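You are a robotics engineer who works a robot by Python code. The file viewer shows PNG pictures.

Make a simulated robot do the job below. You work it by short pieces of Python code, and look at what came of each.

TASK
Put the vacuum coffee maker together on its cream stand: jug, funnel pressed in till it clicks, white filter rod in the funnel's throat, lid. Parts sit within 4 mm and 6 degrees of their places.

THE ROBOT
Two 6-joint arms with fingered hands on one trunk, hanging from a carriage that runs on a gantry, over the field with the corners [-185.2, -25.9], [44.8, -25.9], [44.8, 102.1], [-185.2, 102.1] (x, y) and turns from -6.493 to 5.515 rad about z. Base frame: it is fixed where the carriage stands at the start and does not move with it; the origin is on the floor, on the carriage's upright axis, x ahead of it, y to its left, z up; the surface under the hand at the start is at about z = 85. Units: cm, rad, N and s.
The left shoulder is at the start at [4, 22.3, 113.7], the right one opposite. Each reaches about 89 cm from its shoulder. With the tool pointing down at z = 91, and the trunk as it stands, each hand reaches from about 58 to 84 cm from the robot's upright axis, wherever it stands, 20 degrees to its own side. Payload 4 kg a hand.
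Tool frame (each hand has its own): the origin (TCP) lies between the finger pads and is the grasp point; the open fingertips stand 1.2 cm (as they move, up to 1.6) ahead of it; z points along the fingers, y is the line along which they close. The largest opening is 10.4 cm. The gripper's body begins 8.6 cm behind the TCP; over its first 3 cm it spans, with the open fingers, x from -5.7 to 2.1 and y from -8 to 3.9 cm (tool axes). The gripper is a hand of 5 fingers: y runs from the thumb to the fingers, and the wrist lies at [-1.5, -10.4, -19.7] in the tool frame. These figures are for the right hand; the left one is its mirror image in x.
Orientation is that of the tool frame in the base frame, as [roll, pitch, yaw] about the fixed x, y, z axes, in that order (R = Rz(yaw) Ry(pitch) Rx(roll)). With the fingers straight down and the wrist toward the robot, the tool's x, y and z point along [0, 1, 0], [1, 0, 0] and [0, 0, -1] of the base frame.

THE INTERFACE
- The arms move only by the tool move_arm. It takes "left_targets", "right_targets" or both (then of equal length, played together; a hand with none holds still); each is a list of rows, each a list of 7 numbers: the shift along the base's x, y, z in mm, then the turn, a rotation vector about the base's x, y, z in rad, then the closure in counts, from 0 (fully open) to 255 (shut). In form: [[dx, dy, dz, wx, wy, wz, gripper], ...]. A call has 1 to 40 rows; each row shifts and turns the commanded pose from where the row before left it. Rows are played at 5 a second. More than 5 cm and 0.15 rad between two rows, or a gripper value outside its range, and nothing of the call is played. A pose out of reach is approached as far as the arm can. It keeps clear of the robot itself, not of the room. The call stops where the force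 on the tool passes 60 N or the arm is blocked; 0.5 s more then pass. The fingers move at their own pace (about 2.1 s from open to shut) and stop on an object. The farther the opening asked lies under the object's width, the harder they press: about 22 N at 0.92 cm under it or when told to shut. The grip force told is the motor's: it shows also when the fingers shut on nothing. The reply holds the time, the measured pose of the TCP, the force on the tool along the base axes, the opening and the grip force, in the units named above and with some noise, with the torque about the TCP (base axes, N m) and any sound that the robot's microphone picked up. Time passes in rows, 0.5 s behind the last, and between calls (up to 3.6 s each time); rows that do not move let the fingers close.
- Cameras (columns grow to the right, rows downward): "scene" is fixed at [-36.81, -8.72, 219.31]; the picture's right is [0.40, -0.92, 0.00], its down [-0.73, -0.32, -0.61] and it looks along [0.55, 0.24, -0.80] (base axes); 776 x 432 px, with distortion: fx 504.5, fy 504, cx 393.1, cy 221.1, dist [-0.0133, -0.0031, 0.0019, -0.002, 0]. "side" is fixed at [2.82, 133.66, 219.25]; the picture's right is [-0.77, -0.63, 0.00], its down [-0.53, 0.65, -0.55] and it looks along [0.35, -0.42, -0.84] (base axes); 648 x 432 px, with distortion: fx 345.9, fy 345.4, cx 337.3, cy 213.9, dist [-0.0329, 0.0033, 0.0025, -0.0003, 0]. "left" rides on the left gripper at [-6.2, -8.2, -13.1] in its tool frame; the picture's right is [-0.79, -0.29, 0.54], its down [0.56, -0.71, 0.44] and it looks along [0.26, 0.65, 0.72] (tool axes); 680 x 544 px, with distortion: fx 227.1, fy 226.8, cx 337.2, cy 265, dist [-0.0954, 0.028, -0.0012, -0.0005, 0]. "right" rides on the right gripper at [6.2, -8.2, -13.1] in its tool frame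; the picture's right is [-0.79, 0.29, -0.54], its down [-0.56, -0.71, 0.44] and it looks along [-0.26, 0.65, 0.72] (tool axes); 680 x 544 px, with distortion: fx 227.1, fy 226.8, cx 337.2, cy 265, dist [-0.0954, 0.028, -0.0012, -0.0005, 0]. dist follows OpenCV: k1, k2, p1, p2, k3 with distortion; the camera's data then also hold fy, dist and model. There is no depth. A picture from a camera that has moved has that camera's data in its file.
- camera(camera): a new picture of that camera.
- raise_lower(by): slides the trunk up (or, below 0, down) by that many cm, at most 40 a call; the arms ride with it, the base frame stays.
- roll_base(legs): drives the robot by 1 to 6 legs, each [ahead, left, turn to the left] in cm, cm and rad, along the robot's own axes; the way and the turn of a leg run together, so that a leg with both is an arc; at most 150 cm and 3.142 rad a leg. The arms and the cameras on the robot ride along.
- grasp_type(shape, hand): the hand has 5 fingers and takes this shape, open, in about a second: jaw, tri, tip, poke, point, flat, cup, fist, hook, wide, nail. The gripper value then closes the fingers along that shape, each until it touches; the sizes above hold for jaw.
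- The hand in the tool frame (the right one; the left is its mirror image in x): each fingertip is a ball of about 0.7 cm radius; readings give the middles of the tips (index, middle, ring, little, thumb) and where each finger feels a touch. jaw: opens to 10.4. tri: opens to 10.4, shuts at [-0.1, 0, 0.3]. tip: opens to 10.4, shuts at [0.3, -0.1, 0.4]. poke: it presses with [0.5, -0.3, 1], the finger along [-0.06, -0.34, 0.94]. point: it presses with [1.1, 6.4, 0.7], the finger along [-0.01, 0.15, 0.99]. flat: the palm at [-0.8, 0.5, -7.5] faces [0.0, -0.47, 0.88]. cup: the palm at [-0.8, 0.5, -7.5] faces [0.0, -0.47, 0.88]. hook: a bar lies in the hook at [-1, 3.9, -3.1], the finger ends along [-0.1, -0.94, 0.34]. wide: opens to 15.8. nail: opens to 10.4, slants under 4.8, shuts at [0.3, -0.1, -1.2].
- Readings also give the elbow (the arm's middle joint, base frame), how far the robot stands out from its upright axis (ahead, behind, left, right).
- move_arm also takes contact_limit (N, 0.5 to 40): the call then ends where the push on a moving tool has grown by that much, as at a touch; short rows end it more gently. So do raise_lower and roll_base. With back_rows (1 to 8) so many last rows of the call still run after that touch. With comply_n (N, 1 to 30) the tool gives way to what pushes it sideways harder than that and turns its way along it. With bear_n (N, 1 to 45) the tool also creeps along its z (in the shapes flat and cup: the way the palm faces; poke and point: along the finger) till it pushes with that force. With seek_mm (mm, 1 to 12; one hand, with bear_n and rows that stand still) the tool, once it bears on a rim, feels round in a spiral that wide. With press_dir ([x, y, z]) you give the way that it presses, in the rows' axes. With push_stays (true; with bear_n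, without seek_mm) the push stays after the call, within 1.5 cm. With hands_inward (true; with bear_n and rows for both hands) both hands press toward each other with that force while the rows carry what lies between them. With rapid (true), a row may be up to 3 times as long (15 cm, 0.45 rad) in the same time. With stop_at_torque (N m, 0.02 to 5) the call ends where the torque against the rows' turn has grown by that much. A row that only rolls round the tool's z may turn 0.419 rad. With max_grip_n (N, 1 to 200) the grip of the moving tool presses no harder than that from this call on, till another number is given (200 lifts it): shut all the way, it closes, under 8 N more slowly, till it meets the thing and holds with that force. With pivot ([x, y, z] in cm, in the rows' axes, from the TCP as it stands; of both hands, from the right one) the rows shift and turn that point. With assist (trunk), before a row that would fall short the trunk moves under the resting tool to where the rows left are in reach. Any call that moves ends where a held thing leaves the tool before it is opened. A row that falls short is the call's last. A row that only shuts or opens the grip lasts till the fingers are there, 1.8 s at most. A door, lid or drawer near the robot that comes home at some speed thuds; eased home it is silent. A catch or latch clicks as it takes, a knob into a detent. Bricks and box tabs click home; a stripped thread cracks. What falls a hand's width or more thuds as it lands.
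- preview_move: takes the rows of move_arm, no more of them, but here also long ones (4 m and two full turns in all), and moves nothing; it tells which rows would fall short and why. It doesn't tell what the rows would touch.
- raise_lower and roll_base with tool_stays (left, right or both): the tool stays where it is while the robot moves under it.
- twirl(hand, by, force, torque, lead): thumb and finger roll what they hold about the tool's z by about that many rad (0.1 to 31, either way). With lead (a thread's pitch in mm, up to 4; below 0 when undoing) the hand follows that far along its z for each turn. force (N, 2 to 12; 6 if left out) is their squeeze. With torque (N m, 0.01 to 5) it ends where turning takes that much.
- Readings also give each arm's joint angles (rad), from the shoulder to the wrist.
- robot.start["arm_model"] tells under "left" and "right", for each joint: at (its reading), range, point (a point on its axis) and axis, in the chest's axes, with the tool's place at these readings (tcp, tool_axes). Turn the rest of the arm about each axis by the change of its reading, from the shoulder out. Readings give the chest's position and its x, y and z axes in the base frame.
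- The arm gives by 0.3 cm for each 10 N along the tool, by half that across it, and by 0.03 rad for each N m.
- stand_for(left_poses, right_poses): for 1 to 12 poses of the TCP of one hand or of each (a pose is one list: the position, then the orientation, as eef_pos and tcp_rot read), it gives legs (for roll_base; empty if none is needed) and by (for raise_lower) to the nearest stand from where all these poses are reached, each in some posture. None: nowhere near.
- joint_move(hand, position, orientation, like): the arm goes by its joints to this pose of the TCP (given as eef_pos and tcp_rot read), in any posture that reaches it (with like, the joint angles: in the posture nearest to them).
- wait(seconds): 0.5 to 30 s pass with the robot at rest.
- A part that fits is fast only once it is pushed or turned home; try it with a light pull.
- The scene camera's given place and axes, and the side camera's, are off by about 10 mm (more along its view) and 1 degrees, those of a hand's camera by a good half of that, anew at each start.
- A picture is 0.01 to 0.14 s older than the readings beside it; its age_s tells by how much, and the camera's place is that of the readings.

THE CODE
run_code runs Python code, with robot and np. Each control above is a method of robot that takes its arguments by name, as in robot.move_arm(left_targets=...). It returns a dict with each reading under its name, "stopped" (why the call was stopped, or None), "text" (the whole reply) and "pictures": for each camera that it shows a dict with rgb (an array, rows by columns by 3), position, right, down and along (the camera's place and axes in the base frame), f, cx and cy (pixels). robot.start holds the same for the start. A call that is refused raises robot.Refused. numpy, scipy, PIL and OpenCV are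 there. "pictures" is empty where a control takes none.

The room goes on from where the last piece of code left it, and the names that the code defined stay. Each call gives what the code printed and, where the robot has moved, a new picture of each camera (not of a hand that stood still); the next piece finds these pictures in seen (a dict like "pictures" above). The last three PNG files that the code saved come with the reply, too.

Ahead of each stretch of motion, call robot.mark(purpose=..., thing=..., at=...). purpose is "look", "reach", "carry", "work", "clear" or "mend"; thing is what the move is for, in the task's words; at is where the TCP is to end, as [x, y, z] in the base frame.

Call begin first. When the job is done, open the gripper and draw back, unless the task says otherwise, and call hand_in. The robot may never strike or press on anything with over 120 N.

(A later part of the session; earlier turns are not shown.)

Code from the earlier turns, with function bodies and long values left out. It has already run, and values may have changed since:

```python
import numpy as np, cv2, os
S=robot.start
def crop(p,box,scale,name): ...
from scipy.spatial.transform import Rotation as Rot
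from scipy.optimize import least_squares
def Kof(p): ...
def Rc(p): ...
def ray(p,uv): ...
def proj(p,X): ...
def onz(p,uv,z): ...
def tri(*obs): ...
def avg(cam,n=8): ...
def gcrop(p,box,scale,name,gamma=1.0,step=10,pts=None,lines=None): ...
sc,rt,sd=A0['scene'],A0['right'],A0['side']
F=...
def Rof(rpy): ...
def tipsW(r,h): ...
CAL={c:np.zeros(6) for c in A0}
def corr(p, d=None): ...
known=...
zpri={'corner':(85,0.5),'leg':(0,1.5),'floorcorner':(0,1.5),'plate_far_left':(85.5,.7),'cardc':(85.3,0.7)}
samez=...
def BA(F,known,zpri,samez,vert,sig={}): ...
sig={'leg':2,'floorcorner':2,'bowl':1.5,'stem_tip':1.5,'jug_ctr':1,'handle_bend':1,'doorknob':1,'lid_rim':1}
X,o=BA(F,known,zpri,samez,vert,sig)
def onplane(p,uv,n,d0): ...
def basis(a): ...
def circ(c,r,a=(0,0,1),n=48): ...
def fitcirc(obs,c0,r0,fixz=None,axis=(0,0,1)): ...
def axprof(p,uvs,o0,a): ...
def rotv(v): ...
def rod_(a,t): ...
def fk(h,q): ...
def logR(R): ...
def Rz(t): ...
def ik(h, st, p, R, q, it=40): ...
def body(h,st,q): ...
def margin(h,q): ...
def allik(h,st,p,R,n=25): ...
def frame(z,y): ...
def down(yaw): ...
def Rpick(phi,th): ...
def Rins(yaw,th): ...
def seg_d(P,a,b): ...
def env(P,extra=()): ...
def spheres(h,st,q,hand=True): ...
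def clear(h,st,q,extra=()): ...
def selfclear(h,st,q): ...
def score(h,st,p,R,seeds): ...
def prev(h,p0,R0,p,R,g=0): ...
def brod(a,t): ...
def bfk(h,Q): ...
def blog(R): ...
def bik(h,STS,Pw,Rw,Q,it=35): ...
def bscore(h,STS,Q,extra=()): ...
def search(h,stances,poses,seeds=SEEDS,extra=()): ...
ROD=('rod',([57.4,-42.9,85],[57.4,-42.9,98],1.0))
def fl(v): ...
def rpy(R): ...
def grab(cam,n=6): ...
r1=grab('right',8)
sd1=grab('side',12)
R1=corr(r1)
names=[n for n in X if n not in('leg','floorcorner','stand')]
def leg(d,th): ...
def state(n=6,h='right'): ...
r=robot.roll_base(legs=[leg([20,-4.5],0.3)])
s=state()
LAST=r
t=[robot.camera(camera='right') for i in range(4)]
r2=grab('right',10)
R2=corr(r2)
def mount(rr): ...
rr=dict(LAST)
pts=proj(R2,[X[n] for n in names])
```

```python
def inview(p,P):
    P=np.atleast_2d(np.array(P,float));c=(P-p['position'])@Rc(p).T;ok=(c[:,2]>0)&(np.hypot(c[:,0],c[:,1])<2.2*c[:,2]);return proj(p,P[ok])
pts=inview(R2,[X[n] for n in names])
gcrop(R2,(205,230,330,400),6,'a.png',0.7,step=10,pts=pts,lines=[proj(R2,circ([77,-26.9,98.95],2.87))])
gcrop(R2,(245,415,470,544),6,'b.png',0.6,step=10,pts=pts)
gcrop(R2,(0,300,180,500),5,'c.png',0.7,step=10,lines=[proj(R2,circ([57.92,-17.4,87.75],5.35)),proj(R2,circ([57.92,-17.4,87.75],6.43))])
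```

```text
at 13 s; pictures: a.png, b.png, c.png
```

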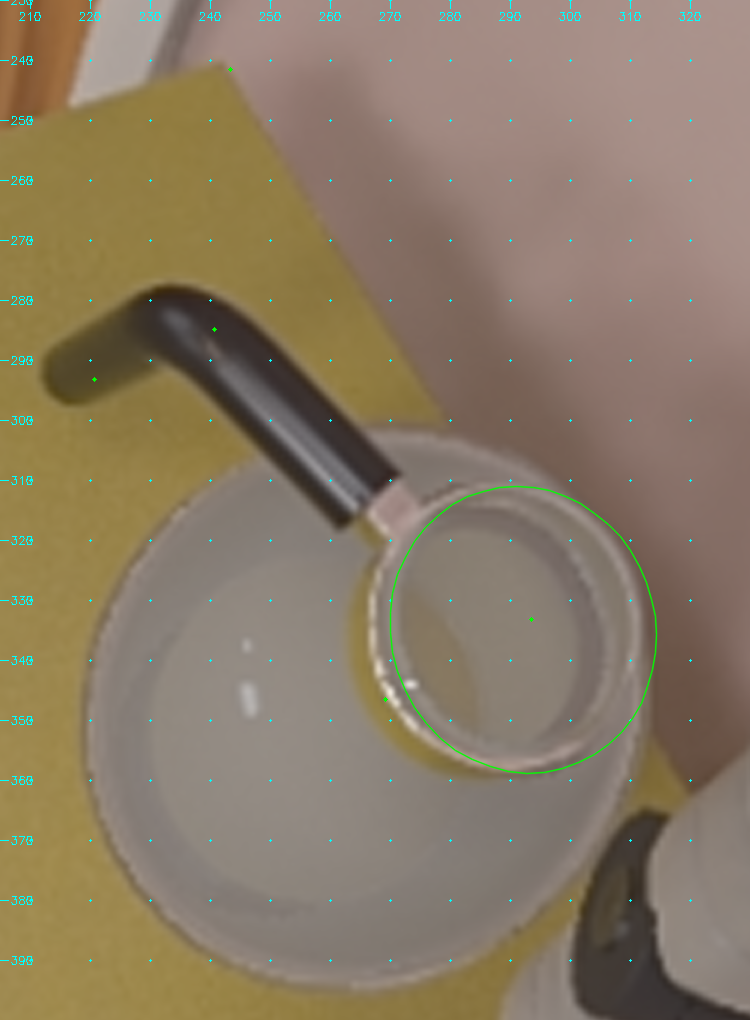

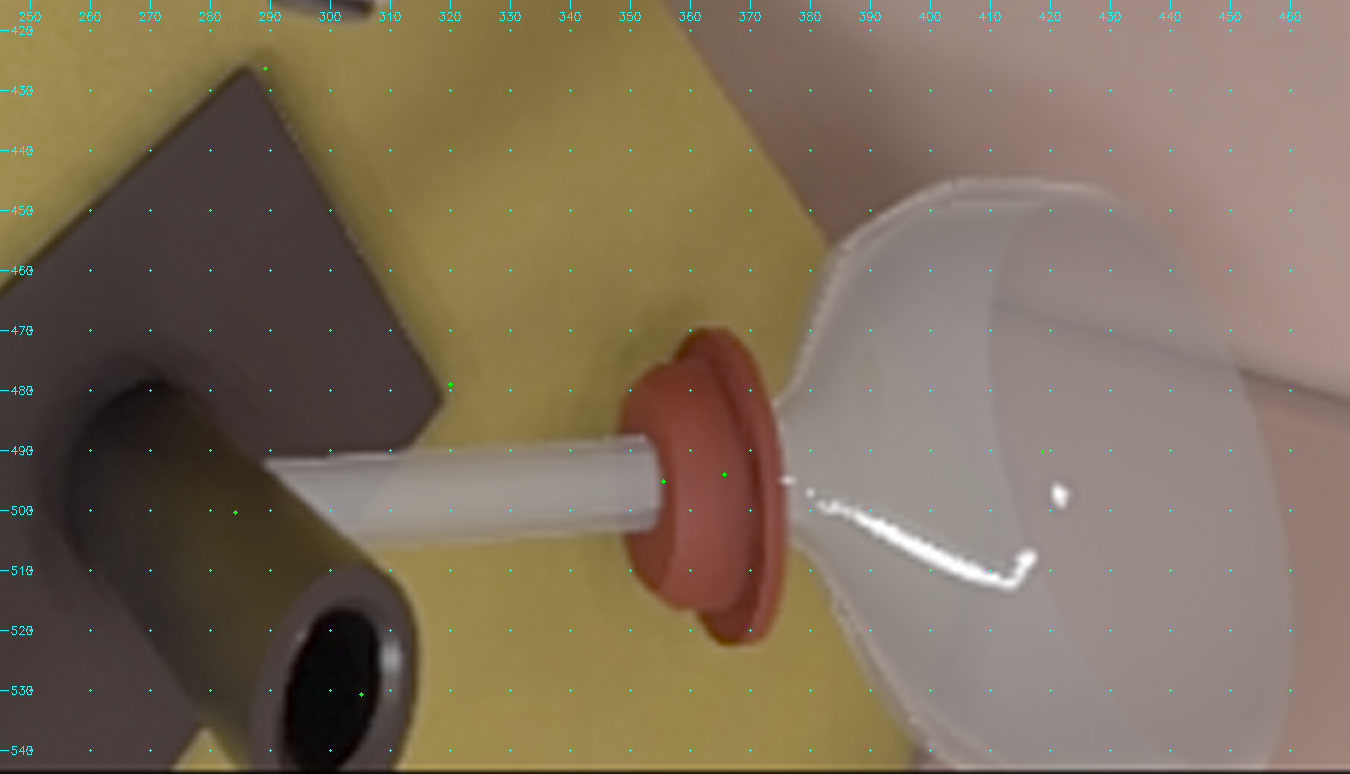

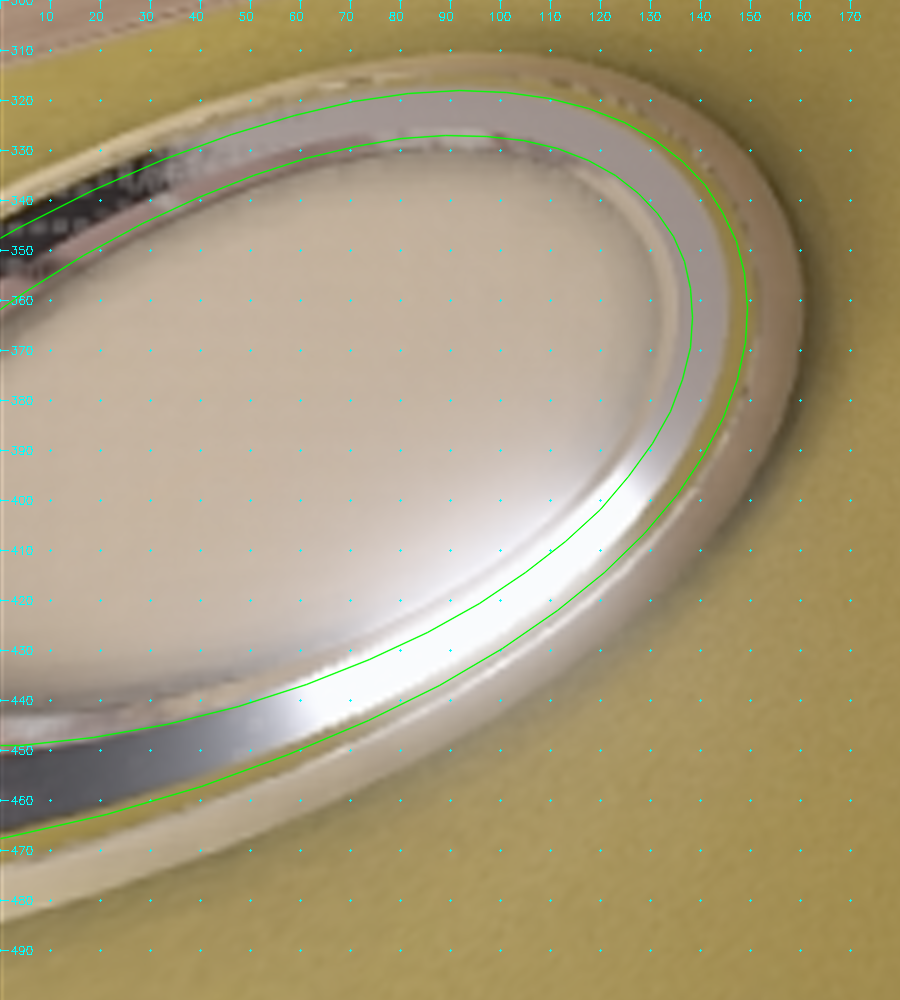

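```python
def circres(p,c,rad,uvs,a=(0,0,1)):
    # distance (px, approx) of each pixel's ray hit on the circle's plane from the circle
    a=np.array(a,float);L=proj(p,circ(c,rad,a,120));uvs=np.array(uvs,float)
    A=L[:-1];B=L[1:];T=B-A;n2=(T**2).sum(1)
    t=np.clip(((uvs[:,None]-A)*T).sum(2)/n2,0,1);Dv=uvs[:,None]-A-t[...,None]*T;d=np.linalg.norm(Dv,axis=2);i=d.argmin(1);k=np.arange(len(uvs))
    return (T[i,0]*Dv[k,i,1]-T[i,1]*Dv[k,i,0])/np.sqrt(n2[i])
def sphres(p,c,rad,uvs):
    v=np.array(c)-p['position'];D=np.linalg.norm(v);a=v/D
    return circres(p,p['position']+a*(D-rad**2/D),rad*np.sqrt(1-(rad/D)**2),uvs,a)
for k in ['stand','lid_rim','jug_mouth','jug_ctr','handle_bend','bowl','gasket','stem_tip']: F.pop(k,None)
F['corner']+=[(r1,(265.2,157.2)),(r2,(242.5,240.2))]
F['plate_far_left']+=[(r1,(334.3,261.2)),(r2,(286,425.3))]
F['plate_near_left']+=[(r1,(285,316))];F['plate_near_right']+=[(r1,(321.7,351.5))];F['plate_far_right']+=[(r2,(319.2,481.7))]
F['tube_top']+=[(r1,(367.3,272.7)),(r2,(300.3,530.5))]
F['rod_top']+=[(r1,(347.6,304.8))];F['rod_ball']+=[(r1,(322.8,318.1))]
F['handle_end']+=[(r1,(273.3,179)),(r2,(216.5,292.3))]
F['stem_gasket']=[(sc,(666.3,268.8)),(sd,(433.8,74.5)),(r2,(352.5,495.3))]
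CIR={'mouth':dict(x=[77,-26.9,98.95,2.87],obs=[(sc,[(585.3,217),(592,211.3),(599,213),(603.5,220),(596,226.3),(588,223)]),(rt,[(311.3,158),(315,154.3),(322,157),(328.5,165.5),(323,170),(315,166)]),(r1,[(319.8,177.5),(322,173.3),(327,171.8),(335,175.5),(341,181.5),(344.2,188.5),(340,193.5),(332,192.3),(324,185.5)]),(r2,[(266.5,333),(272,317),(287,310.3),(303,317),(312,335),(307,352),(292,358.5),(275,352)])]),
'jug':dict(sph=True,x=[76.9,-26.85,90.15,6.7],obs=[(sc,[(563.6,237),(607.8,236),(586,257),(570,250),(601,251.5)]),(rt,[(283.3,185),(327.2,183),(305,207.5),(290,201),(321,201)]),(r1,[(282.7,210),(291,188),(341.3,209),(333,230.5),(312,239),(291,230)]),(r2,[(218.8,352),(226,325),(245,306),(270,300.3),(311,360),(295,385),(262,395.5),(232,384)])]),
'ring_in':dict(x=[57.92,-17.4,87.75,5.35],obs=[(rt,[(217.8,200),(223,190.5),(233,187),(246,188.5),(257,196.5),(262.3,209),(258,218.3),(245,221.3),(233,219),(223,212)]),(sc,[(524.2,274),(527,265.3),(537,261.3),(550,264.7),(558,275),(557,285.5),(544,291),(531,286.5)]),(r2,[(135.5,362),(120,335.5),(90,327),(50,335),(20,349),(128,400),(100,420.5),(50,441.3),(10,449.5)])]),
'ring_out':dict(x=[57.92,-17.4,87.75,6.43],obs=[(rt,[(212.7,200),(218,187.5),(232,183),(247,186),(260,196.5),(266,211),(260,222),(246,225.7),(231,222.3),(217,212)]),(sc,[(520.3,274),(525,262.7),(537,258.3),(552,263),(562,277),(559,288.7),(544,294),(529,288.5)]),(r2,[(146,360),(130,330),(90,318.3),(50,325.5),(137,402),(100,429.3),(50,452),(10,463.5)])]),
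'base':dict(x=[57.9,-17.4,85.3,7.9],obs=[(rt,[(204.3,205),(210,221),(225,233),(243,236.6),(260,232),(269.3,216)]),(sc,[(513.6,277),(519,291),(531,300),(544,303),(559,298),(565,284)]),(r1,[(161.3,229),(172,255),(212,271.5),(245,259),(254.5,237)]),(r2,[(160.7,362),(140,417),(100,447),(50,469)])]),
'lid':dict(x=[41.54,-34.46,85.8,5.96],obs=[(rt,[(237.7,294),(262,271.3),(291.3,298),(266,322.2),(245,313),(282,279.5)]),(sc,[(564,342),(581,326),(606.7,350),(590,365.3)]),(r1,[(166.8,377),(180,343.5),(217,327),(248,342),(256.3,366),(242,399),(205,414.2),(177,404.5)])])}
coax=[('mouth','jug'),('ring_in','ring_out'),('ring_in','base')]
PIC={}
def BA2(hand_pics):
    cams=list(CAL);names=list(F);cn=list(CIR)
    x0=np.r_[np.concatenate([CAL[c] for c in cams]),np.concatenate([X[n] for n in names]),np.concatenate([CIR[n]['x'] for n in cn]),np.zeros(6*len(hand_pics))]
    o1=24+3*len(names);o2=o1+4*len(cn);hp={id(p):i for i,p in enumerate(hand_pics)}
    def res(x):
        D={c:x[6*i:6*i+6] for i,c in enumerate(cams)};XX={n:x[24+3*i:27+3*i] for i,n in enumerate(names)};CC={n:x[o1+4*i:o1+4*i+4] for i,n in enumerate(cn)}
        cache={}
        def C(p):
            if id(p) not in cache: cache[id(p)]=corr(p,D[p['cam']]+(x[o2+6*hp[id(p)]:o2+6*hp[id(p)]+6] if id(p) in hp else 0))
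            return cache[id(p)]
        r=[]
        for c in cams:
            s=1 if c in('scene','side') else 0.55
            r+=list(D[c][:3]/(np.array([.6,.6,1.0])*s));r+=list(D[c][3:]/(0.013*s))
        r+=list((x[o2:].reshape(-1,6)/[.07,.07,.07,.0015,.0015,.0015]).ravel())
        for n in names:
            for p,u in F[n]: r+=list((proj(C(p),XX[n])[0]-u)/sig.get(n,0.5))
        for n in cn:
            for p,u in CIR[n]['obs']: r+=list((sphres if CIR[n].get('sph') else circres)(C(p),CC[n][:3],CC[n][3],u)/0.6)
        for p,u,Xk,s in known: r+=list((proj(C(p),Xk)[0]-u)/s)
        for n,(z,s) in zpri.items(): r.append((XX[n][2]-z)/s)
        for a,b in samez: r.append((XX[a][2]-XX[b][2])/0.1)
        r+=list((XX['rod_top'][:2]-XX['rod_ball'][:2])/0.2)
        for a,b in coax: r+=list((CC[a][:2]-CC[b][:2])/0.03)
        r.append((CC['ring_in'][2]-CC['ring_out'][2])/0.03)
        return np.array(r)
    o=least_squares(res,x0,loss='soft_l1',max_nfev=25)
    for i,c in enumerate(cams): CAL[c]=o.x[6*i:6*i+6]
    for i,n in enumerate(names): X[n]=o.x[24+3*i:27+3*i]
    for i,n in enumerate(cn): CIR[n]['x']=o.x[o1+4*i:o1+4*i+4]
    for i,p in enumerate(hand_pics): PIC[id(p)]=o.x[o2+6*i:o2+6*i+6]
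    return o
sig['handle_end']=1;sig['stem_gasket']=1
o=BA2([rt,r1,r2]);print(np.sqrt(np.mean(o.fun**2)))
def C_(p): return corr(p,CAL[p['cam']]+PIC.get(id(p),0))
for c in CAL: print(c,CAL[c][:3],np.degrees(CAL[c][3:]))
for p in (rt,r1,r2): print(PIC[id(p)])
for n in F: print(n,X[n].round(2),[np.round(proj(C_(p),X[n])[0]-u,1).tolist() for p,u in F[n]])
for n in CIR: print(n,CIR[n]['x'])
```

```text
1.0297017960889323
scene [ 0.188 -0.625  0.306] [1.001 0.071 0.042]
right [ 0.367 -0.105  0.255] [ 0.036 -0.192  0.494]
side [0.053 0.042 0.254] [ 0.05   0.715 -0.646]
left [0.082 0.222 0.231] [-0.297  0.168  0.193]
[ 0.02  -0.002 -0.015  0.001  0.    -0.   ]
[-0.04   0.008  0.039 -0.    -0.    -0.   ]
[ 0.029 -0.011 -0.015 -0.001 -0.     0.001]
plate_far_left [ 73.72 -38.71  85.64] [[-0.5, -0.2], [-0.5, -0.2], [-0.1, -0.0], [-0.2, 0.1], [0.4, 0.4]]
plate_near_left [ 54.86 -37.71  85.66] [[-0.0, -0.1], [0.1, -0.0], [0.3, 0.0], [-0.0, 0.0]]
plate_near_right [ 54.27 -47.37  85.65] [[0.2, 0.1], [0.5, 0.2], [-0.1, -0.2]]
plate_far_right [ 73.14 -48.44  85.7 ] [[1.2, 0.7], [-0.1, -0.2], [-0.2, -0.3]]
tube_top [ 67.04 -43.33  96.68] [[-0.2, 0.2], [-0.5, 0.5], [0.1, 0.2], [-0.2, -0.8], [0.5, 0.2]]
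rod_top [ 57.   -42.71  98.16] [[0.0, -0.1], [-0.0, 0.1], [0.0, 0.0]]
rod_ball [ 57.03 -42.71  90.44] [[-0.1, 0.2], [-0.2, -0.0], [0.0, -0.5], [0.1, -0.0]]
handle_end [ 74.14 -16.21  90.82] [[0.1, -0.1], [-0.3, -0.5], [-0.6, -0.2], [0.4, 0.6]]
lid_knob [ 41.4  -34.46  88.12] [[-0.2, -0.1], [0.2, 0.1], [0.1, -0.0]]
stem_gasket [ 75.22 -52.38  88.62] [[-0.0, -0.1], [0.1, 0.3], [0.1, 0.0]]
corner [84.95 -7.01 84.98] [[-0.1, -0.4], [-0.2, -0.3], [-0.0, 0.1], [0.4, -0.1], [-0.2, 0.6]]
switch [ 89.7  -16.99 124.42] [[0.3, -0.1], [-0.2, -0.1], [0.0, 0.3]]
doorknob [ 86.67  13.3  102.21] [[0.0, -0.1], [0.1, 0.2], [-0.3, -0.5]]
cup_top [ 29.46 -26.7   95.7 ] [[0.1, -0.7], [-0.1, 0.2], [-0.0, 0.3]]
pink [ 21.91 -36.71  87.29] [[-0.4, 0.1], [0.2, 0.0], [0.0, -0.2]]
board_c [ 32.38 -45.56  85.62] [[0.1, -0.0], [-0.2, 0.2], [-0.6, -0.7]]
cardc [ 25.55 -33.63  85.14] [[0.3, 0.1], [-0.2, -0.1]]
leg [ 79.91 -11.48   0.22] [[0.4, -0.5], [-0.6, 1.2]]
floorcorner [ 89.35 -64.63   0.02] [[0.3, -0.0], [-1.8, 0.4]]
mouth [ 76.575 -26.705  99.035   2.88 ]
jug [ 76.577 -26.706  90.177   6.761]
ring_in [ 57.532 -17.396  87.917   5.335]
ring_out [ 57.539 -17.36   87.915   6.356]
base [ 57.523 -17.384  85.431   7.89 ]
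lid [ 41.245 -34.385  85.977   5.97 ]
at 13 s; pictures: none, as the robot has not moved
```

```python
from scipy.spatial.transform import Slerp
from scipy.interpolate import PchipInterpolator
MP=np.array([6.15,-8.17,-13.09]);MR=Rot.from_matrix([mount(S)[1],mount(rr)[1]]).mean().as_matrix()
def toolpose(p):
    U,_,Vt=np.linalg.svd(Rc(p).T@MR.T);R=U@Vt;return np.array(p['position'])-R@MP,R
def cur():
    return np.array(LAST['right_eef_pos'],float),Rof(LAST['right_tcp_rot'])
def stance():
    c=LAST['chest position'];a=LAST['chest axes'];return (c[0],c[1],float(np.arctan2(a[0][1],a[0][0])),c[2])
def cnt(op): return float(np.clip(255*(1-op/10.4),0,255))
def plan(way,g0,v=3.5,w=0.11,start=None,ease=True,nmin=1):
    # way: list of (p,R,grip); smooth path through them
    p0,R0=start if start is not None else cur()
    P=np.array([p0]+[np.array(x[0],float) for x in way]);Rs=Rot.from_matrix([R0]+[x[1] for x in way]);G=np.array([g0]+[x[2] for x in way],float)
    d=np.maximum(np.linalg.norm(np.diff(P,axis=0),axis=1)/v,(Rs[1:]*Rs[:-1].inv()).magnitude()/w);d=np.maximum(d,1e-3);u=np.r_[0,np.cumsum(d)]
    n=max(nmin,int(np.ceil(u[-1]*(1.25 if ease else 1))))
    t=np.linspace(0,1,n+1)
    if ease:
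        tt=np.linspace(0,1,401);vel=np.minimum(1,np.minimum(tt,1-tt)/0.2+0.12);cs=np.r_[0,np.cumsum((vel[1:]+vel[:-1])/2)];t=np.interp(t,tt,cs/cs[-1])
    s=np.clip(t*u[-1],0,u[-1]);PP=PchipInterpolator(u,P)(s);RR=Slerp(u,Rs)(s);GG=np.interp(s,u,G)
    rows=[[*fl((PP[i+1]-PP[i])*10),*fl((RR[i+1]*RR[i].inv()).as_rotvec()),float(round(GG[i+1]))] for i in range(n)]
    return rows,PP,RR.as_matrix()
def check(PP,RR,extra=(),st=None,q=None,verbose=False):
    st=st or stance();q=np.array(LAST['right_joint angles']) if q is None else q;Qs=[];Es=[]
    for p,R in zip(PP,RR):
        q,e=ik('right',st,p,R,q,60);Qs.append(q);Es.append(e)
    Qs=np.array(Qs);s,ec,mg=bscore('right',np.tile(st,(len(Qs),1)),Qs,extra)
    print('n',len(PP)-1,'ikerr',round(max(Es),2),'env',ec.min().round(1),'@',ec.argmin(),'jmargin',mg.min().round(2),'@',mg.argmin(),'min|q5|',np.abs(Qs[:,5]).min().round(2),'maxdq',np.abs(np.diff(Qs,axis=0)).max().round(2),'end',Qs[-1].round(2))
    if verbose:
        for p,q,c in zip(PP,Qs,ec): print('  ',p.round(1),q.round(2),c.round(1))
    return Qs
KEYS=['t','right_eef_pos','right_tcp_rot','right_wrist_force','right_ft_torque','right_opening','right_grip_force','right_fingertips','right_joint angles','chest position']
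def go(rows,**kw):
    global LAST
    r=robot.move_arm(right_targets=rows,**kw);LAST=r
    print('\n'.join(l for l in r['text'].split('\n') if not l.startswith(('left_','trunk','robot x','stands','chest axes','right_elbow','right_shape'))))
    return r
print(toolpose(r2),cur())
JUG=np.array([76.58,-26.7,98.1]);ST=np.array([57.53,-17.38])
Rj=down(0.5);pj=JUG+Rj@[0.1,0,0]
p0,R0=toolpose(r2);p0=(p0+cur()[0])/2
rows,PP,RRs=plan([(pj+[0,0,5],Rj,cnt(8.8)),(pj,Rj,cnt(8.2))],0,v=3,start=(p0,R0))
check(PP,RRs,[ROD])
robot.mark(purpose='reach',thing='jug',at=fl(pj))
r=go(rows)
if r['stopped'] is None and np.linalg.norm(np.array(r['right_eef_pos'])-pj)<0.4:
    r=go([[0,0,0,0,0,0,255]])
print(pj)
```

```text
(array([ 74.22 , -26.738, 111.846]), array([[-0.48 ,  0.877, -0.001],
       [ 0.877,  0.48 , -0.002],
       [-0.001, -0.001, -1.   ]])) (array([ 74.19, -26.75, 111.81]), array([[-0.481,  0.877, -0.   ],
       [ 0.877,  0.481, -0.001],
       [-0.001, -0.001, -1.   ]]))
n 6 ikerr 0.0 env 8.5 @ 6 jmargin 0.31 @ 0 min|q5| 1.11 maxdq 0.08 end [-0.04  0.45  0.    1.82  0.52 -1.11 -0.09]
t: 14.5
right_eef_pos: [76.35, -26.78, 98.3]
right_tcp_rot: [-3.134, 0.004, 2.074]
right_wrist_force: [-4.9, -3.2, 10.3]
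right_ft_torque: [-0.25, 0.45, 0.0]
right_opening: 8.37
right_grip_force: 5.1
right_fingertips: [[1.03, 4.49, 0.65], [-0.94, 4.05, 0.32], [-2.58, -0.65, -5.84], [-4.24, -0.95, -6.38], [-0.15, -4.77, 0.45]]
right_touch: [-, -, -, -, [-0.07, -4.48, 0.83]]
right_joint angles: [-0.042, 0.452, 0.0, 1.831, 0.513, -1.127, -0.091]
right joints allow a turn about the tool's z of: [2.443, -1.745]
chest position: [20.19, -4.64, 146.2]
t: 18.1
right_eef_pos: [76.57, -26.68, 98.08]
right_tcp_rot: [-3.141, 0.001, 2.073]
right_wrist_force: [-2.2, -0.9, 3.7]
right_mean force: [-1.26, -1.59, 3.07]
right_ft_torque: [-0.02, 0.02, 0.03]
right_opening: 4.66
right_grip_force: 4.7
right_fingertips: [[0.72, 1.15, 0.47], [-0.98, 0.89, 0.36], [-2.64, -0.73, -5.56], [-4.21, -0.96, -6.3], [-0.13, -5.28, 0.36]]
right_touch: [[0.55, 0.69, 0.42], [-0.61, 0.49, 0.88], -, -, [0.16, -4.46, -2.06]]
right_joint angles: [-0.045, 0.45, 0.0, 1.827, 0.515, -1.114, -0.094]
right joints allow a turn about the tool's z of: [2.443, -1.745]
chest position: [20.2, -4.6, 146.17]
[ 76.532 -26.612  98.1  ]
at 18 s; pictures: scene, right, side
```

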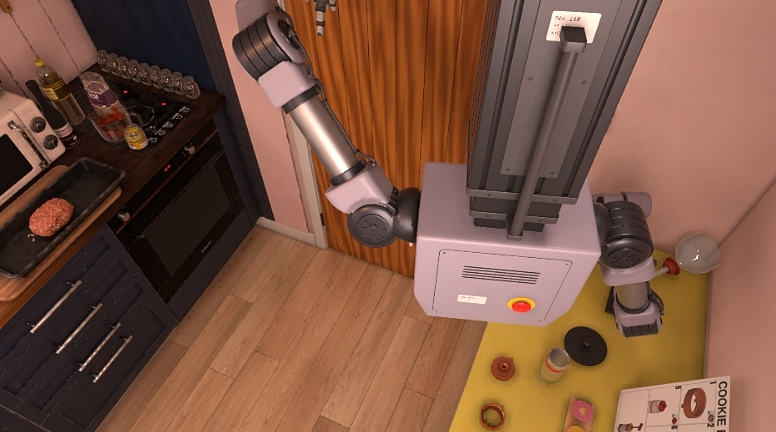

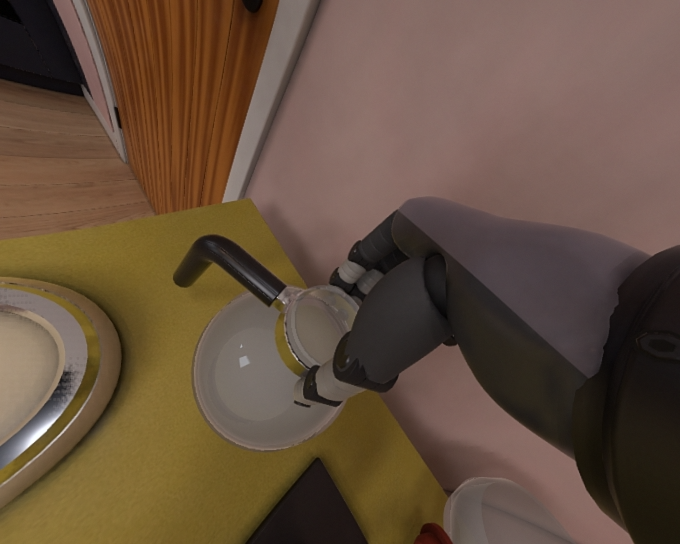

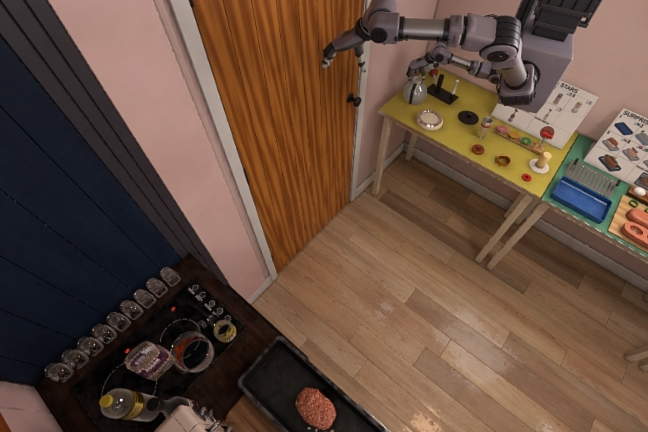

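```python
r3=grab('right',8);R3=corr(r3);sd3=grab('side',12);SD3=corr(sd3)
def sphere_line(p,c,rad):
    v=np.array(c)-p['position'];D=np.linalg.norm(v);a=v/D;return proj(p,circ(p['position']+a*(D-rad**2/D),rad*np.sqrt(1-(rad/D)**2),a))
TW=tipsW(LAST,'right')
gcrop(R3,(160,220,420,470),4.5,'a.png',0.6,step=10,pts=proj(R3,TW),lines=[proj(R3,circ(CIR['mouth']['x'][:3],2.88)),sphere_line(R3,CIR['jug']['x'][:3],6.76)])
gcrop(SD3,(392,50,447,112),16,'b.png',0.7,step=5,pts=proj(SD3,TW),lines=[proj(SD3,circ(CIR['mouth']['x'][:3],2.88)),sphere_line(SD3,CIR['jug']['x'][:3],6.76)])
gcrop(corr(sd1),(392,50,447,112),16,'c.png',0.7,step=5,lines=[proj(SD3,circ(CIR['mouth']['x'][:3],2.88)),sphere_line(SD3,CIR['jug']['x'][:3],6.76)])
```

```text
at 18 s; pictures: a.png, b.png, c.png
```

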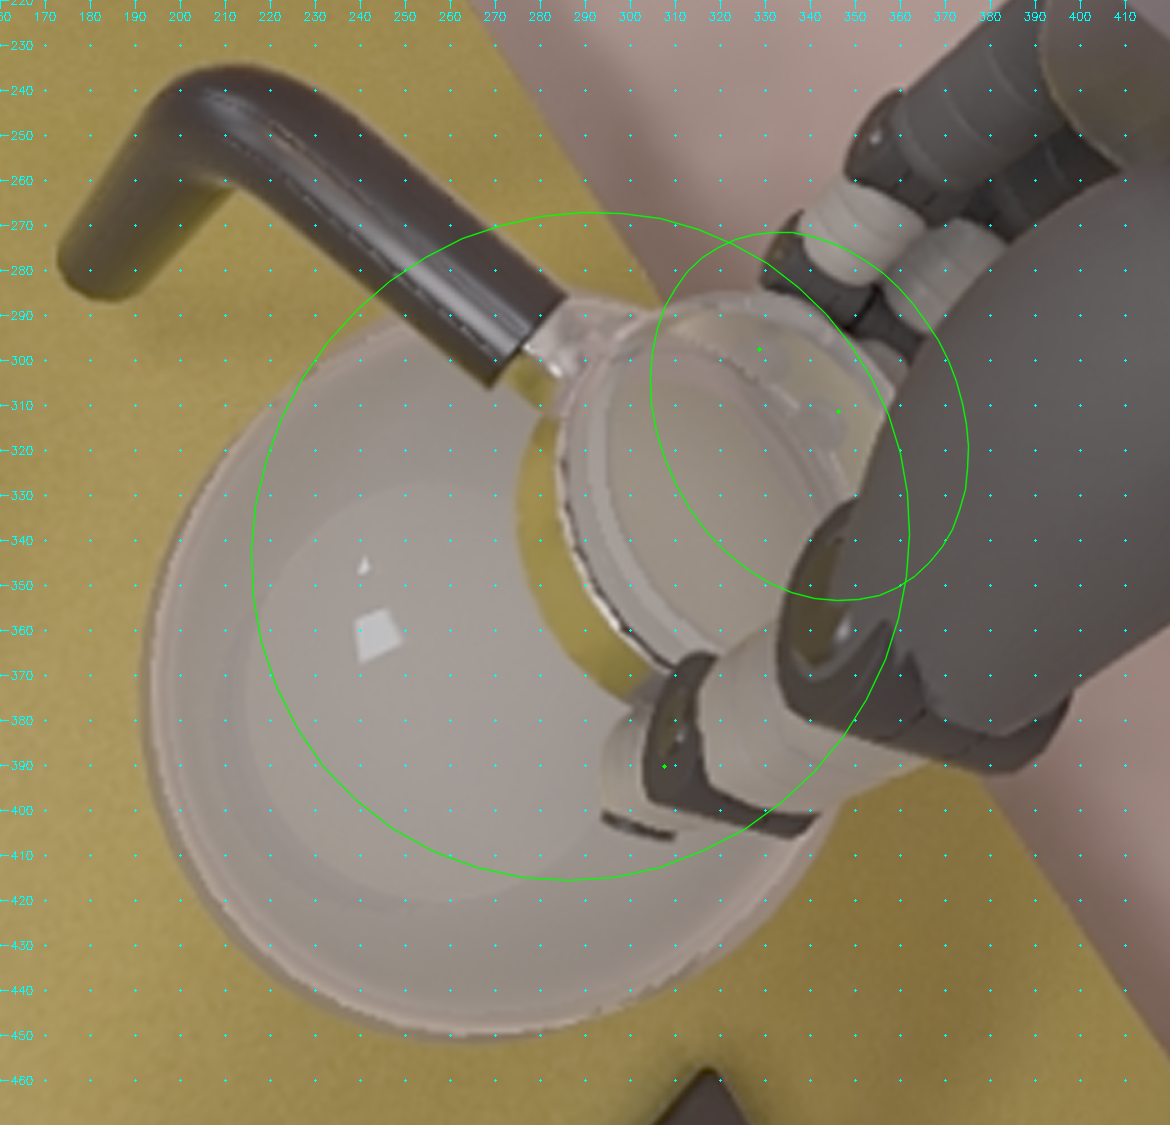

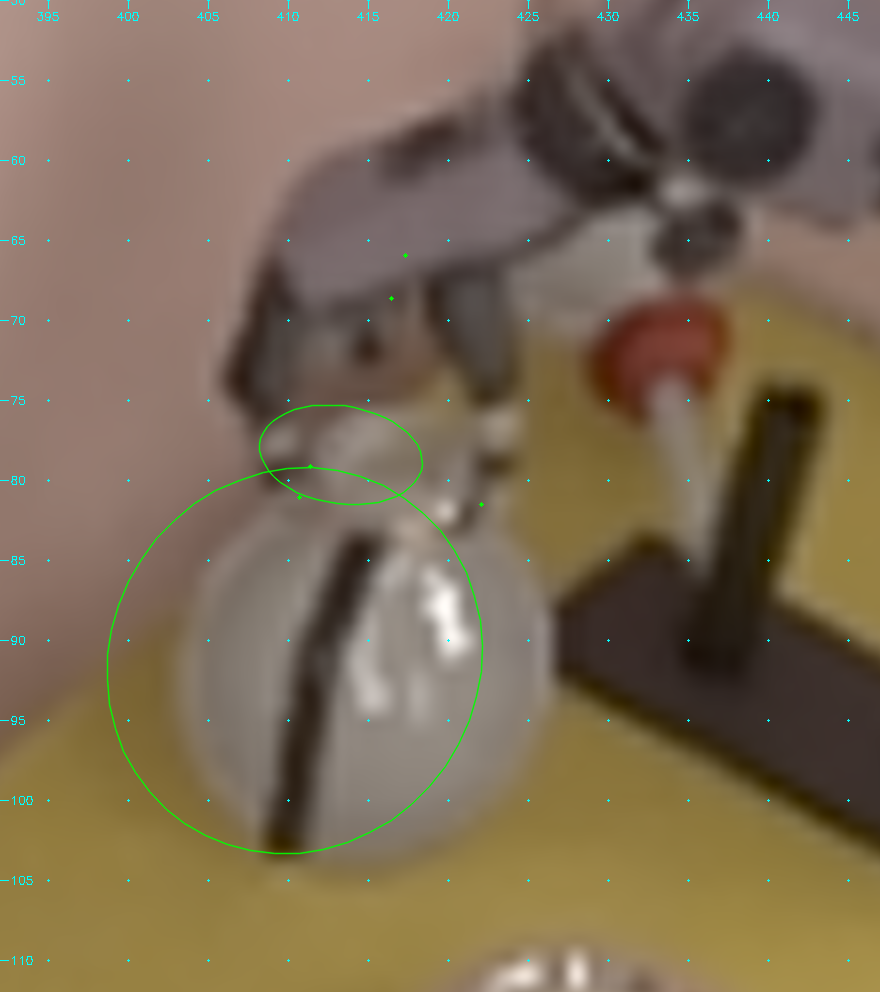

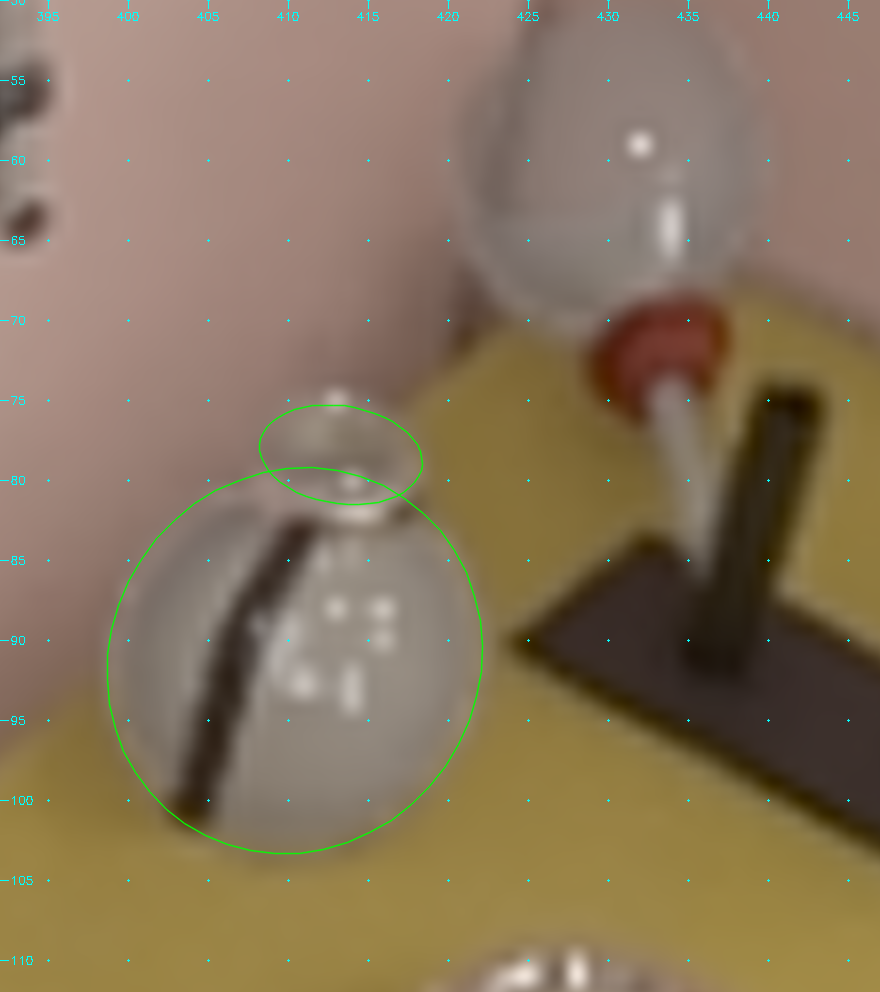

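```python
def fitjug(p,rim,sph,x0,extra=None):
    def res(x):
        a=np.array([x[3],x[4],1]);a/=np.linalg.norm(a)
        r=[sphres(p,x[:3],6.76,sph),circres(p,x[:3]+8.86*a,2.88,rim,a)]
        if extra: r.append(extra(x[:3],a))
        return np.concatenate(r)
    o=least_squares(res,x0);a=np.array([o.x[3],o.x[4],1]);a/=np.linalg.norm(a);return o.x[:3],a,np.sqrt(np.mean(o.fun**2))
c,a,e=fitjug(R3,[(283.5,325),(286,307),(297,291.5),(320,284.5),(340,290),(358,305),(288,345),(298,361),(308,369)],[(191,372),(198,335),(220,307),(245,291),(198,405),(220,435),(262,451.5),(300,445),(330,424),(346,399)],[74.5,-27.5,90.4,0,0],lambda c,a:sphres(SD3,c,6.76,[(403,93),(426.7,90),(414,105)]))
print(c,a,np.degrees(np.arccos(a[2])),e,'mouth',c+8.86*a)
pt,Rt=toolpose(r3);print(pt,'mouth in tool',Rt.T@(c+8.86*a-pt),'ctr in tool',Rt.T@(c-pt),Rt.T@a)
def jrel(v):
    w=pt+Rt@np.array(v)-c;h=w@a;return round(np.linalg.norm(w-h*a),2),round(h,2)
for v in [[0.55,0.69,0.42],[-0.61,0.49,0.88],[0.16,-4.46,-2.06]]+LAST['right_fingertips']: print(v,jrel(v))
```

```text
[ 74.098 -27.546  90.805] [0.046 0.07  0.997] 4.7809991916072745 0.747129483866255 mouth [ 74.504 -26.929  99.634]
[ 76.451 -26.702  98.146] mouth in tool [ 0.737 -1.814 -1.49 ] ctr in tool [ 0.415 -2.468  7.34 ] [ 0.036  0.074 -0.997]
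[0.55, 0.69, 0.42] (np.float64(2.64), np.float64(7.13))
[-0.61, 0.49, 0.88] (np.float64(2.78), np.float64(6.62))
[0.16, -4.46, -2.06] (np.float64(2.74), np.float64(9.21))
[0.72, 1.15, 0.47] (np.float64(3.1), np.float64(7.13))
[-0.98, 0.89, 0.36] (np.float64(3.28), np.float64(7.15))
[-2.64, -0.73, -5.56] (np.float64(3.61), np.float64(12.87))
[-4.21, -0.96, -6.3] (np.float64(5.14), np.float64(13.54))
[-0.13, -5.28, 0.36] (np.float64(3.41), np.float64(6.73))
at 18 s; pictures: none, as the robot has not moved
```

```python
robot.mark(purpose='carry',thing='jug',at=[float(ST[0]),float(ST[1]),100.2])
r=go([[0,0,4,0,0,0,255],[0,0,6,0,0,0,255],[0,0,0,0,0,0,255],[0,0,0,0,0,0,255],[0,0,0,0,0,0,255]])
r4=grab('right',6);R4=corr(r4)
def jug_lines(p,c,a): return [proj(p,circ(c+8.86*a,2.88,a)),sphere_line(p,c,6.76)]
cT,aT=Rt.T@(c-pt),Rt.T@a
pt4,Rt4=toolpose(r4)
gcrop(R4,(160,220,420,470),4.5,'a.png',0.6,step=10,pts=proj(R4,tipsW(LAST,'right')),lines=jug_lines(R4,pt4+Rt4@cT,Rt4@aT))
```

```text
t: 19.6
right_eef_pos: [76.51, -26.58, 99.0]
right_tcp_rot: [3.14, 0.002, 2.071]
right_wrist_force: [0.3, 0.5, -3.6]
right_mean force: [-0.06, -0.09, -3.12]
right_ft_torque: [0.01, -0.07, -0.01]
right_opening: 4.57
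right_grip_force: 17.4
right_fingertips: [[0.72, 1.15, 0.47], [-0.97, 0.77, 0.28], [-2.71, -0.55, -6.07], [-4.36, -0.83, -6.81], [-0.14, -4.94, 0.26]]
right_touch: [[0.64, 0.84, 0.48], [-0.74, 0.38, 0.57], -, -, [0.03, -4.47, 0.35]]
right_joint angles: [-0.045, 0.466, 0.0, 1.85, 0.52, -1.131, -0.077]
right joints allow a turn about the tool's z of: [2.443, -1.745]
chest position: [20.12, -4.61, 146.21]
at 20 s; pictures: scene, right, side, a.png
```

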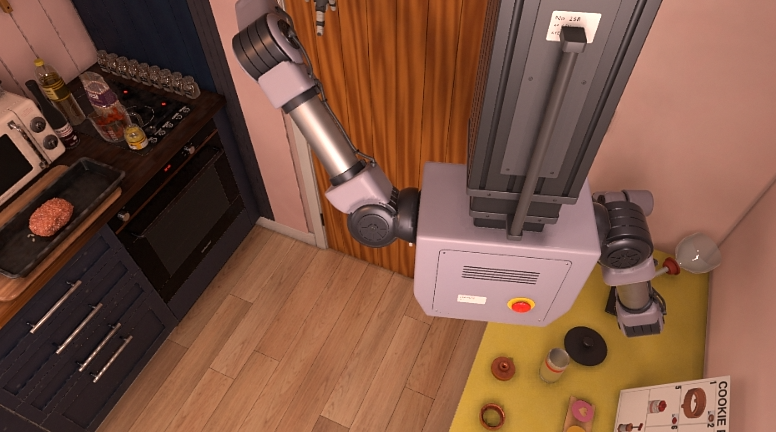

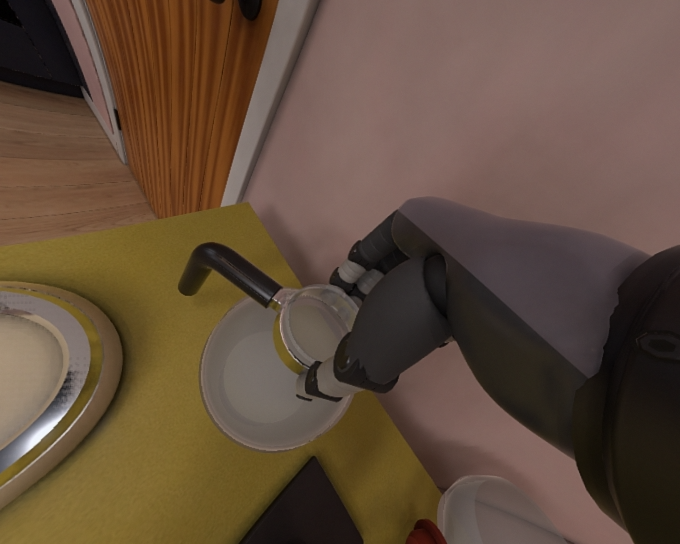

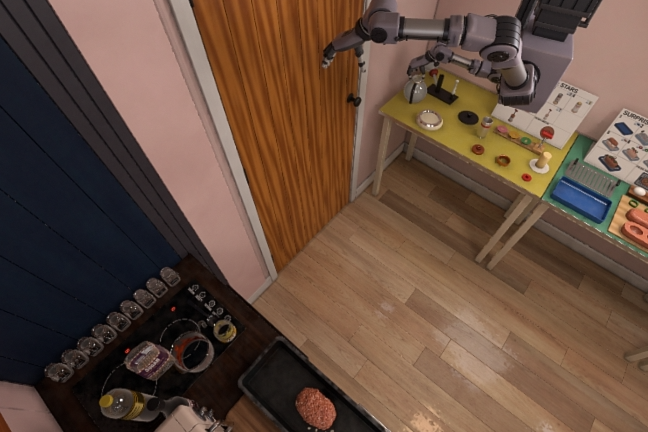

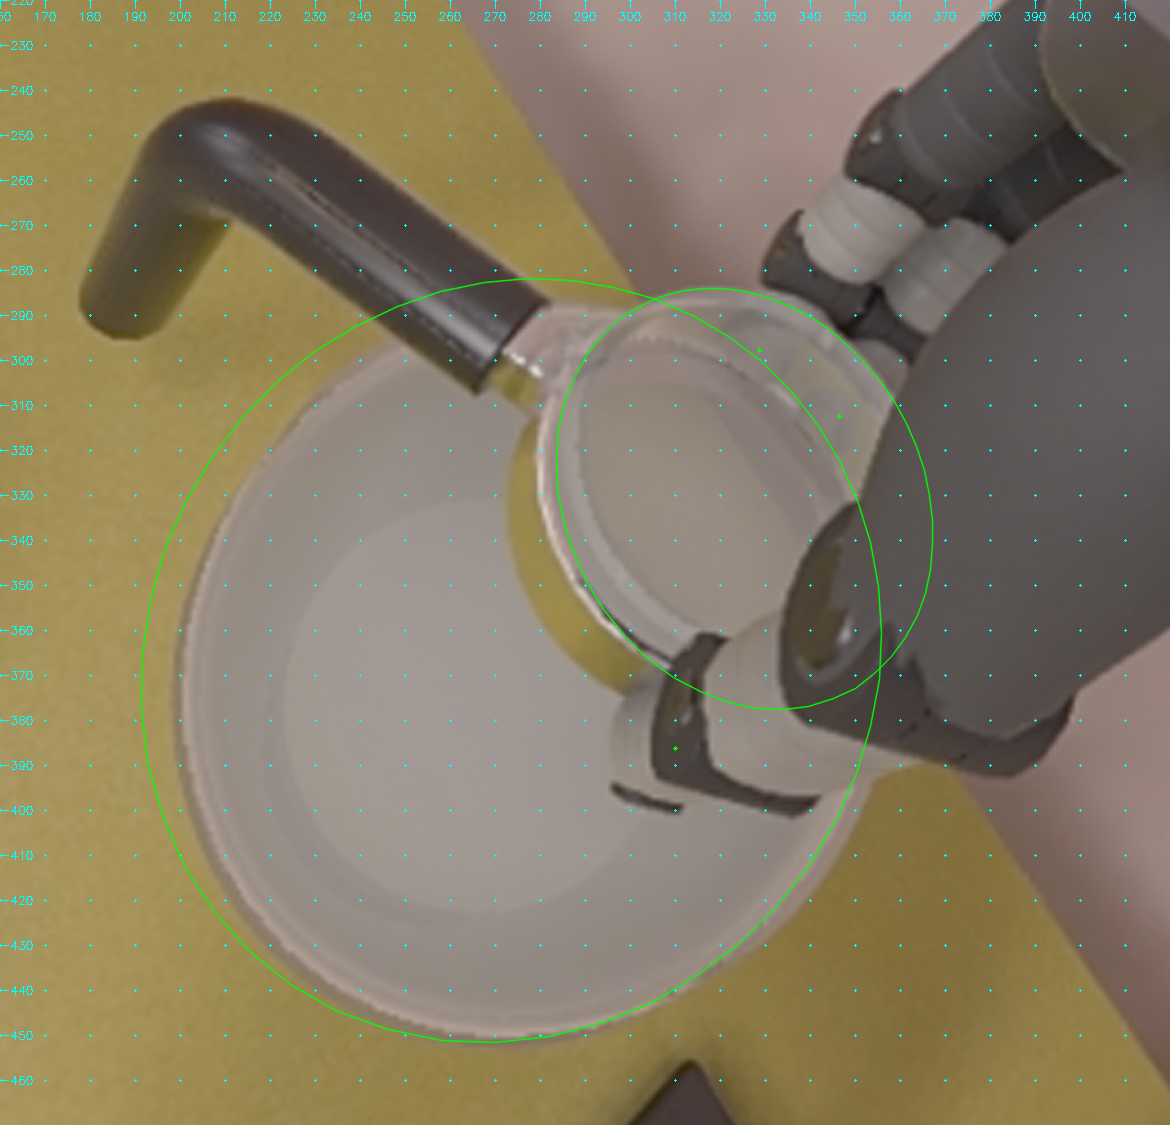

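```python
sd4=grab('side',8);SD4=corr(sd4)
c,a,e=fitjug(R4,[(279,322),(282,305),(295,289.5),(317,283),(338,287.5),(358,305),(284,344),(296,361),(308,370)],[(198.7,372),(205,338),(222,313),(246,295.5),(206,408),(230,439),(270,451.7),(305,444),(335,421),(353,394)],[74.5,-27.5,91,0,0])
print(c,a,np.degrees(np.arccos(a[2])),e,'mouth',c+8.86*a)
cT,aT=Rt4.T@(c-pt4),Rt4.T@a;print(cT,aT,'mouth in tool',cT+8.86*aT)
pt,Rt=pt4,Rt4
for v in [[0.64,0.84,0.48],[-0.74,0.38,0.57],[0.03,-4.47,0.35]]+LAST['right_fingertips']: print(v,jrel(v))
def align(u,v):
    u=u/np.linalg.norm(u);v=np.array(v,float)/np.linalg.norm(v);w=np.cross(u,v);s=np.linalg.norm(w);return np.eye(3) if s<1e-9 else rotv(w/s*np.arctan2(s,u@v))
for yw in (0.7,0.9,1.1,1.3):
    Rp=down(yw);Rp=align(Rp@aT,[0,0,1])@Rp
    pp=np.array([*ST,85+5.18+2.1])-Rp@cT
    rows,PP,RRs=plan([(pt4+[-3,0.5,3.2],Rt4,255),(pp+[0,0,2.2],Rp,255)],255,v=3);print(yw,pp);check(PP,RRs,[ROD])
gcrop(SD4,(392,50,447,135),12,'b.png',0.7,step=5,lines=jug_lines(SD4,c,a)+[proj(SD4,circ(CIR['ring_in']['x'][:3],6.36))])
```

```text
[ 74.548 -27.774  91.465] [0.002 0.13  0.992] 7.461386654830625 0.9507419357573339 mouth [ 74.57  -26.623 100.25 ]
[-0.05  -2.326  7.407] [ 0.111  0.065 -0.992] mouth in tool [ 0.933 -1.751 -1.379]
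[0.64, 0.84, 0.48] (np.float64(2.71), np.float64(7.15))
[-0.74, 0.38, 0.57] (np.float64(2.69), np.float64(6.88))
[0.03, -4.47, 0.35] (np.float64(2.69), np.float64(6.87))
[0.72, 1.15, 0.47] (np.float64(3.02), np.float64(7.19))
[-0.97, 0.77, 0.28] (np.float64(3.14), np.float64(7.17))
[-2.71, -0.55, -6.07] (np.float64(4.24), np.float64(13.19))
[-4.36, -0.83, -6.81] (np.float64(5.9), np.float64(13.72))
[-0.14, -4.94, 0.26] (np.float64(3.19), np.float64(6.91))
0.7 [ 59.44  -16.792  99.782]
n 9 ikerr 0.0 env 8.5 @ 0 jmargin 0.16 @ 9 min|q5| 1.13 maxdq 0.11 end [-0.41  0.21  0.    2.36  0.46 -1.25 -0.2 ]
0.9 [ 59.285 -16.424  99.782]
n 9 ikerr 0.0 env 8.5 @ 0 jmargin 0.18 @ 9 min|q5| 1.13 maxdq 0.1 end [-0.38  0.31  0.    2.33  0.64 -1.29 -0.32]
1.1 [ 59.06  -16.094  99.782]
n 10 ikerr 0.0 env 8.5 @ 0 jmargin 0.21 @ 10 min|q5| 1.13 maxdq 0.1 end [-0.33  0.38  0.    2.3   0.81 -1.34 -0.46]
1.3 [ 58.774 -15.816  99.782]
n 11 ikerr 0.0 env 8.2 @ 6 jmargin 0.25 @ 11 min|q5| 1.13 maxdq 0.1 end [-0.27  0.41  0.    2.26  0.95 -1.44 -0.61]
at 20 s; pictures: b.png
```

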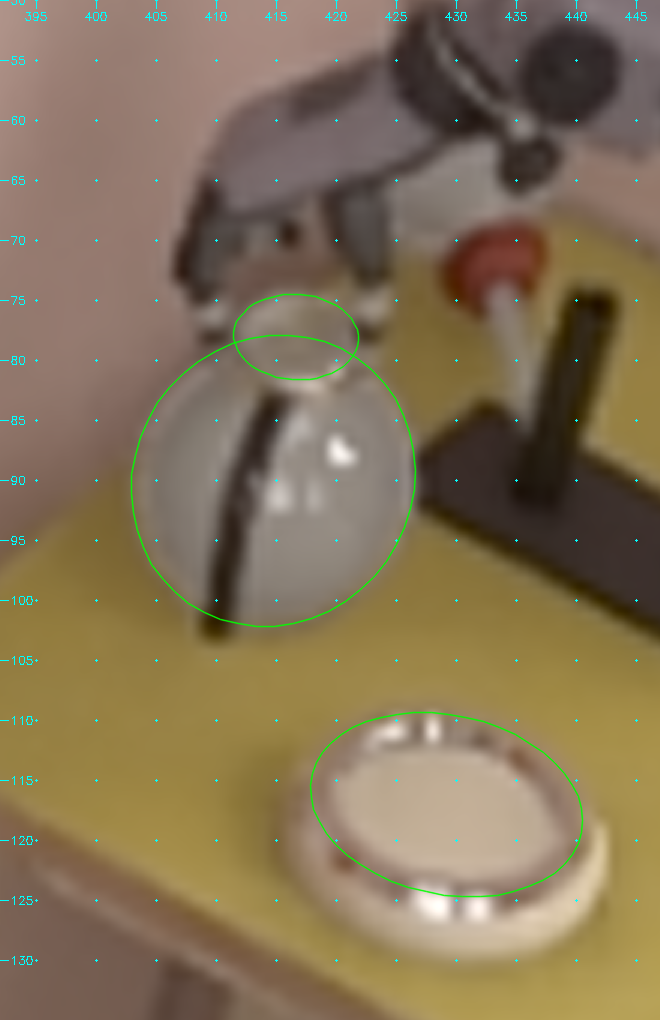

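```python
Rp=down(1.1);Rp=align(Rp@aT,[0,0,1])@Rp
pp=np.array([*ST,85+5.18+2.1])-Rp@cT
Rm=Slerp([0,1],Rot.from_matrix([Rt4,Rp]))(0.15).as_matrix()
rows,PP,RRs=plan([(pt4+[-2,0.8,3.2],Rm,255),(pp+[0,0,2.2],Rp,255)],255,v=2.4,w=0.08,start=((pt4+cur()[0])/2,Rt4));check(PP,RRs,[ROD])
robot.mark(purpose='carry',thing='jug',at=fl(pp))
r=go(rows);print(pp+[0,0,2.2])
r5=grab('right',6);R5=corr(r5);pt5,Rt5=toolpose(r5);sd5=grab('side',8);SD5=corr(sd5)
ringL=lambda p:[proj(p,circ(CIR['ring_in']['x'][:3],6.36)),proj(p,circ(CIR['base']['x'][:3],7.89))]
gcrop(R5,(160,220,420,480),4.5,'a.png',0.6,step=10,lines=jug_lines(R5,pt5+Rt5@cT,Rt5@aT)+ringL(R5))
gcrop(SD5,(405,75,460,135),15,'b.png',0.7,step=5,lines=jug_lines(SD5,pt5+Rt5@cT,Rt5@aT)+ringL(SD5))
```

```text
n 12 ikerr 0.02 env 8.5 @ 0 jmargin 0.21 @ 12 min|q5| 1.13 maxdq 0.06 end [-0.33  0.38  0.    2.3   0.81 -1.34 -0.46]
t: 22.4
right_eef_pos: [59.05, -16.12, 102.11]
right_tcp_rot: [3.073, -0.112, 2.67]
right_wrist_force: [1.0, 0.2, -3.2]
right_ft_torque: [0.0, -0.08, 0.03]
right_opening: 4.47
right_grip_force: 22.2
right_fingertips: [[0.73, 1.21, 0.32], [-1.02, 0.85, 0.42], [-2.7, -0.39, -6.58], [-4.34, -0.71, -7.1], [0.08, -4.9, 0.27]]
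right_touch: [[0.68, 0.97, 0.48], [-0.69, 0.38, 0.7], -, -, [0.13, -4.42, 0.35]]
right_joint angles: [-0.333, 0.393, 0.0, 2.307, 0.817, -1.332, -0.452]
right joints allow a turn about the tool's z of: [0.873, -1.047]
chest position: [20.12, -4.61, 146.21]
[ 59.06  -16.094 101.982]
at 22 s; pictures: scene, right, side, a.png, b.png
```

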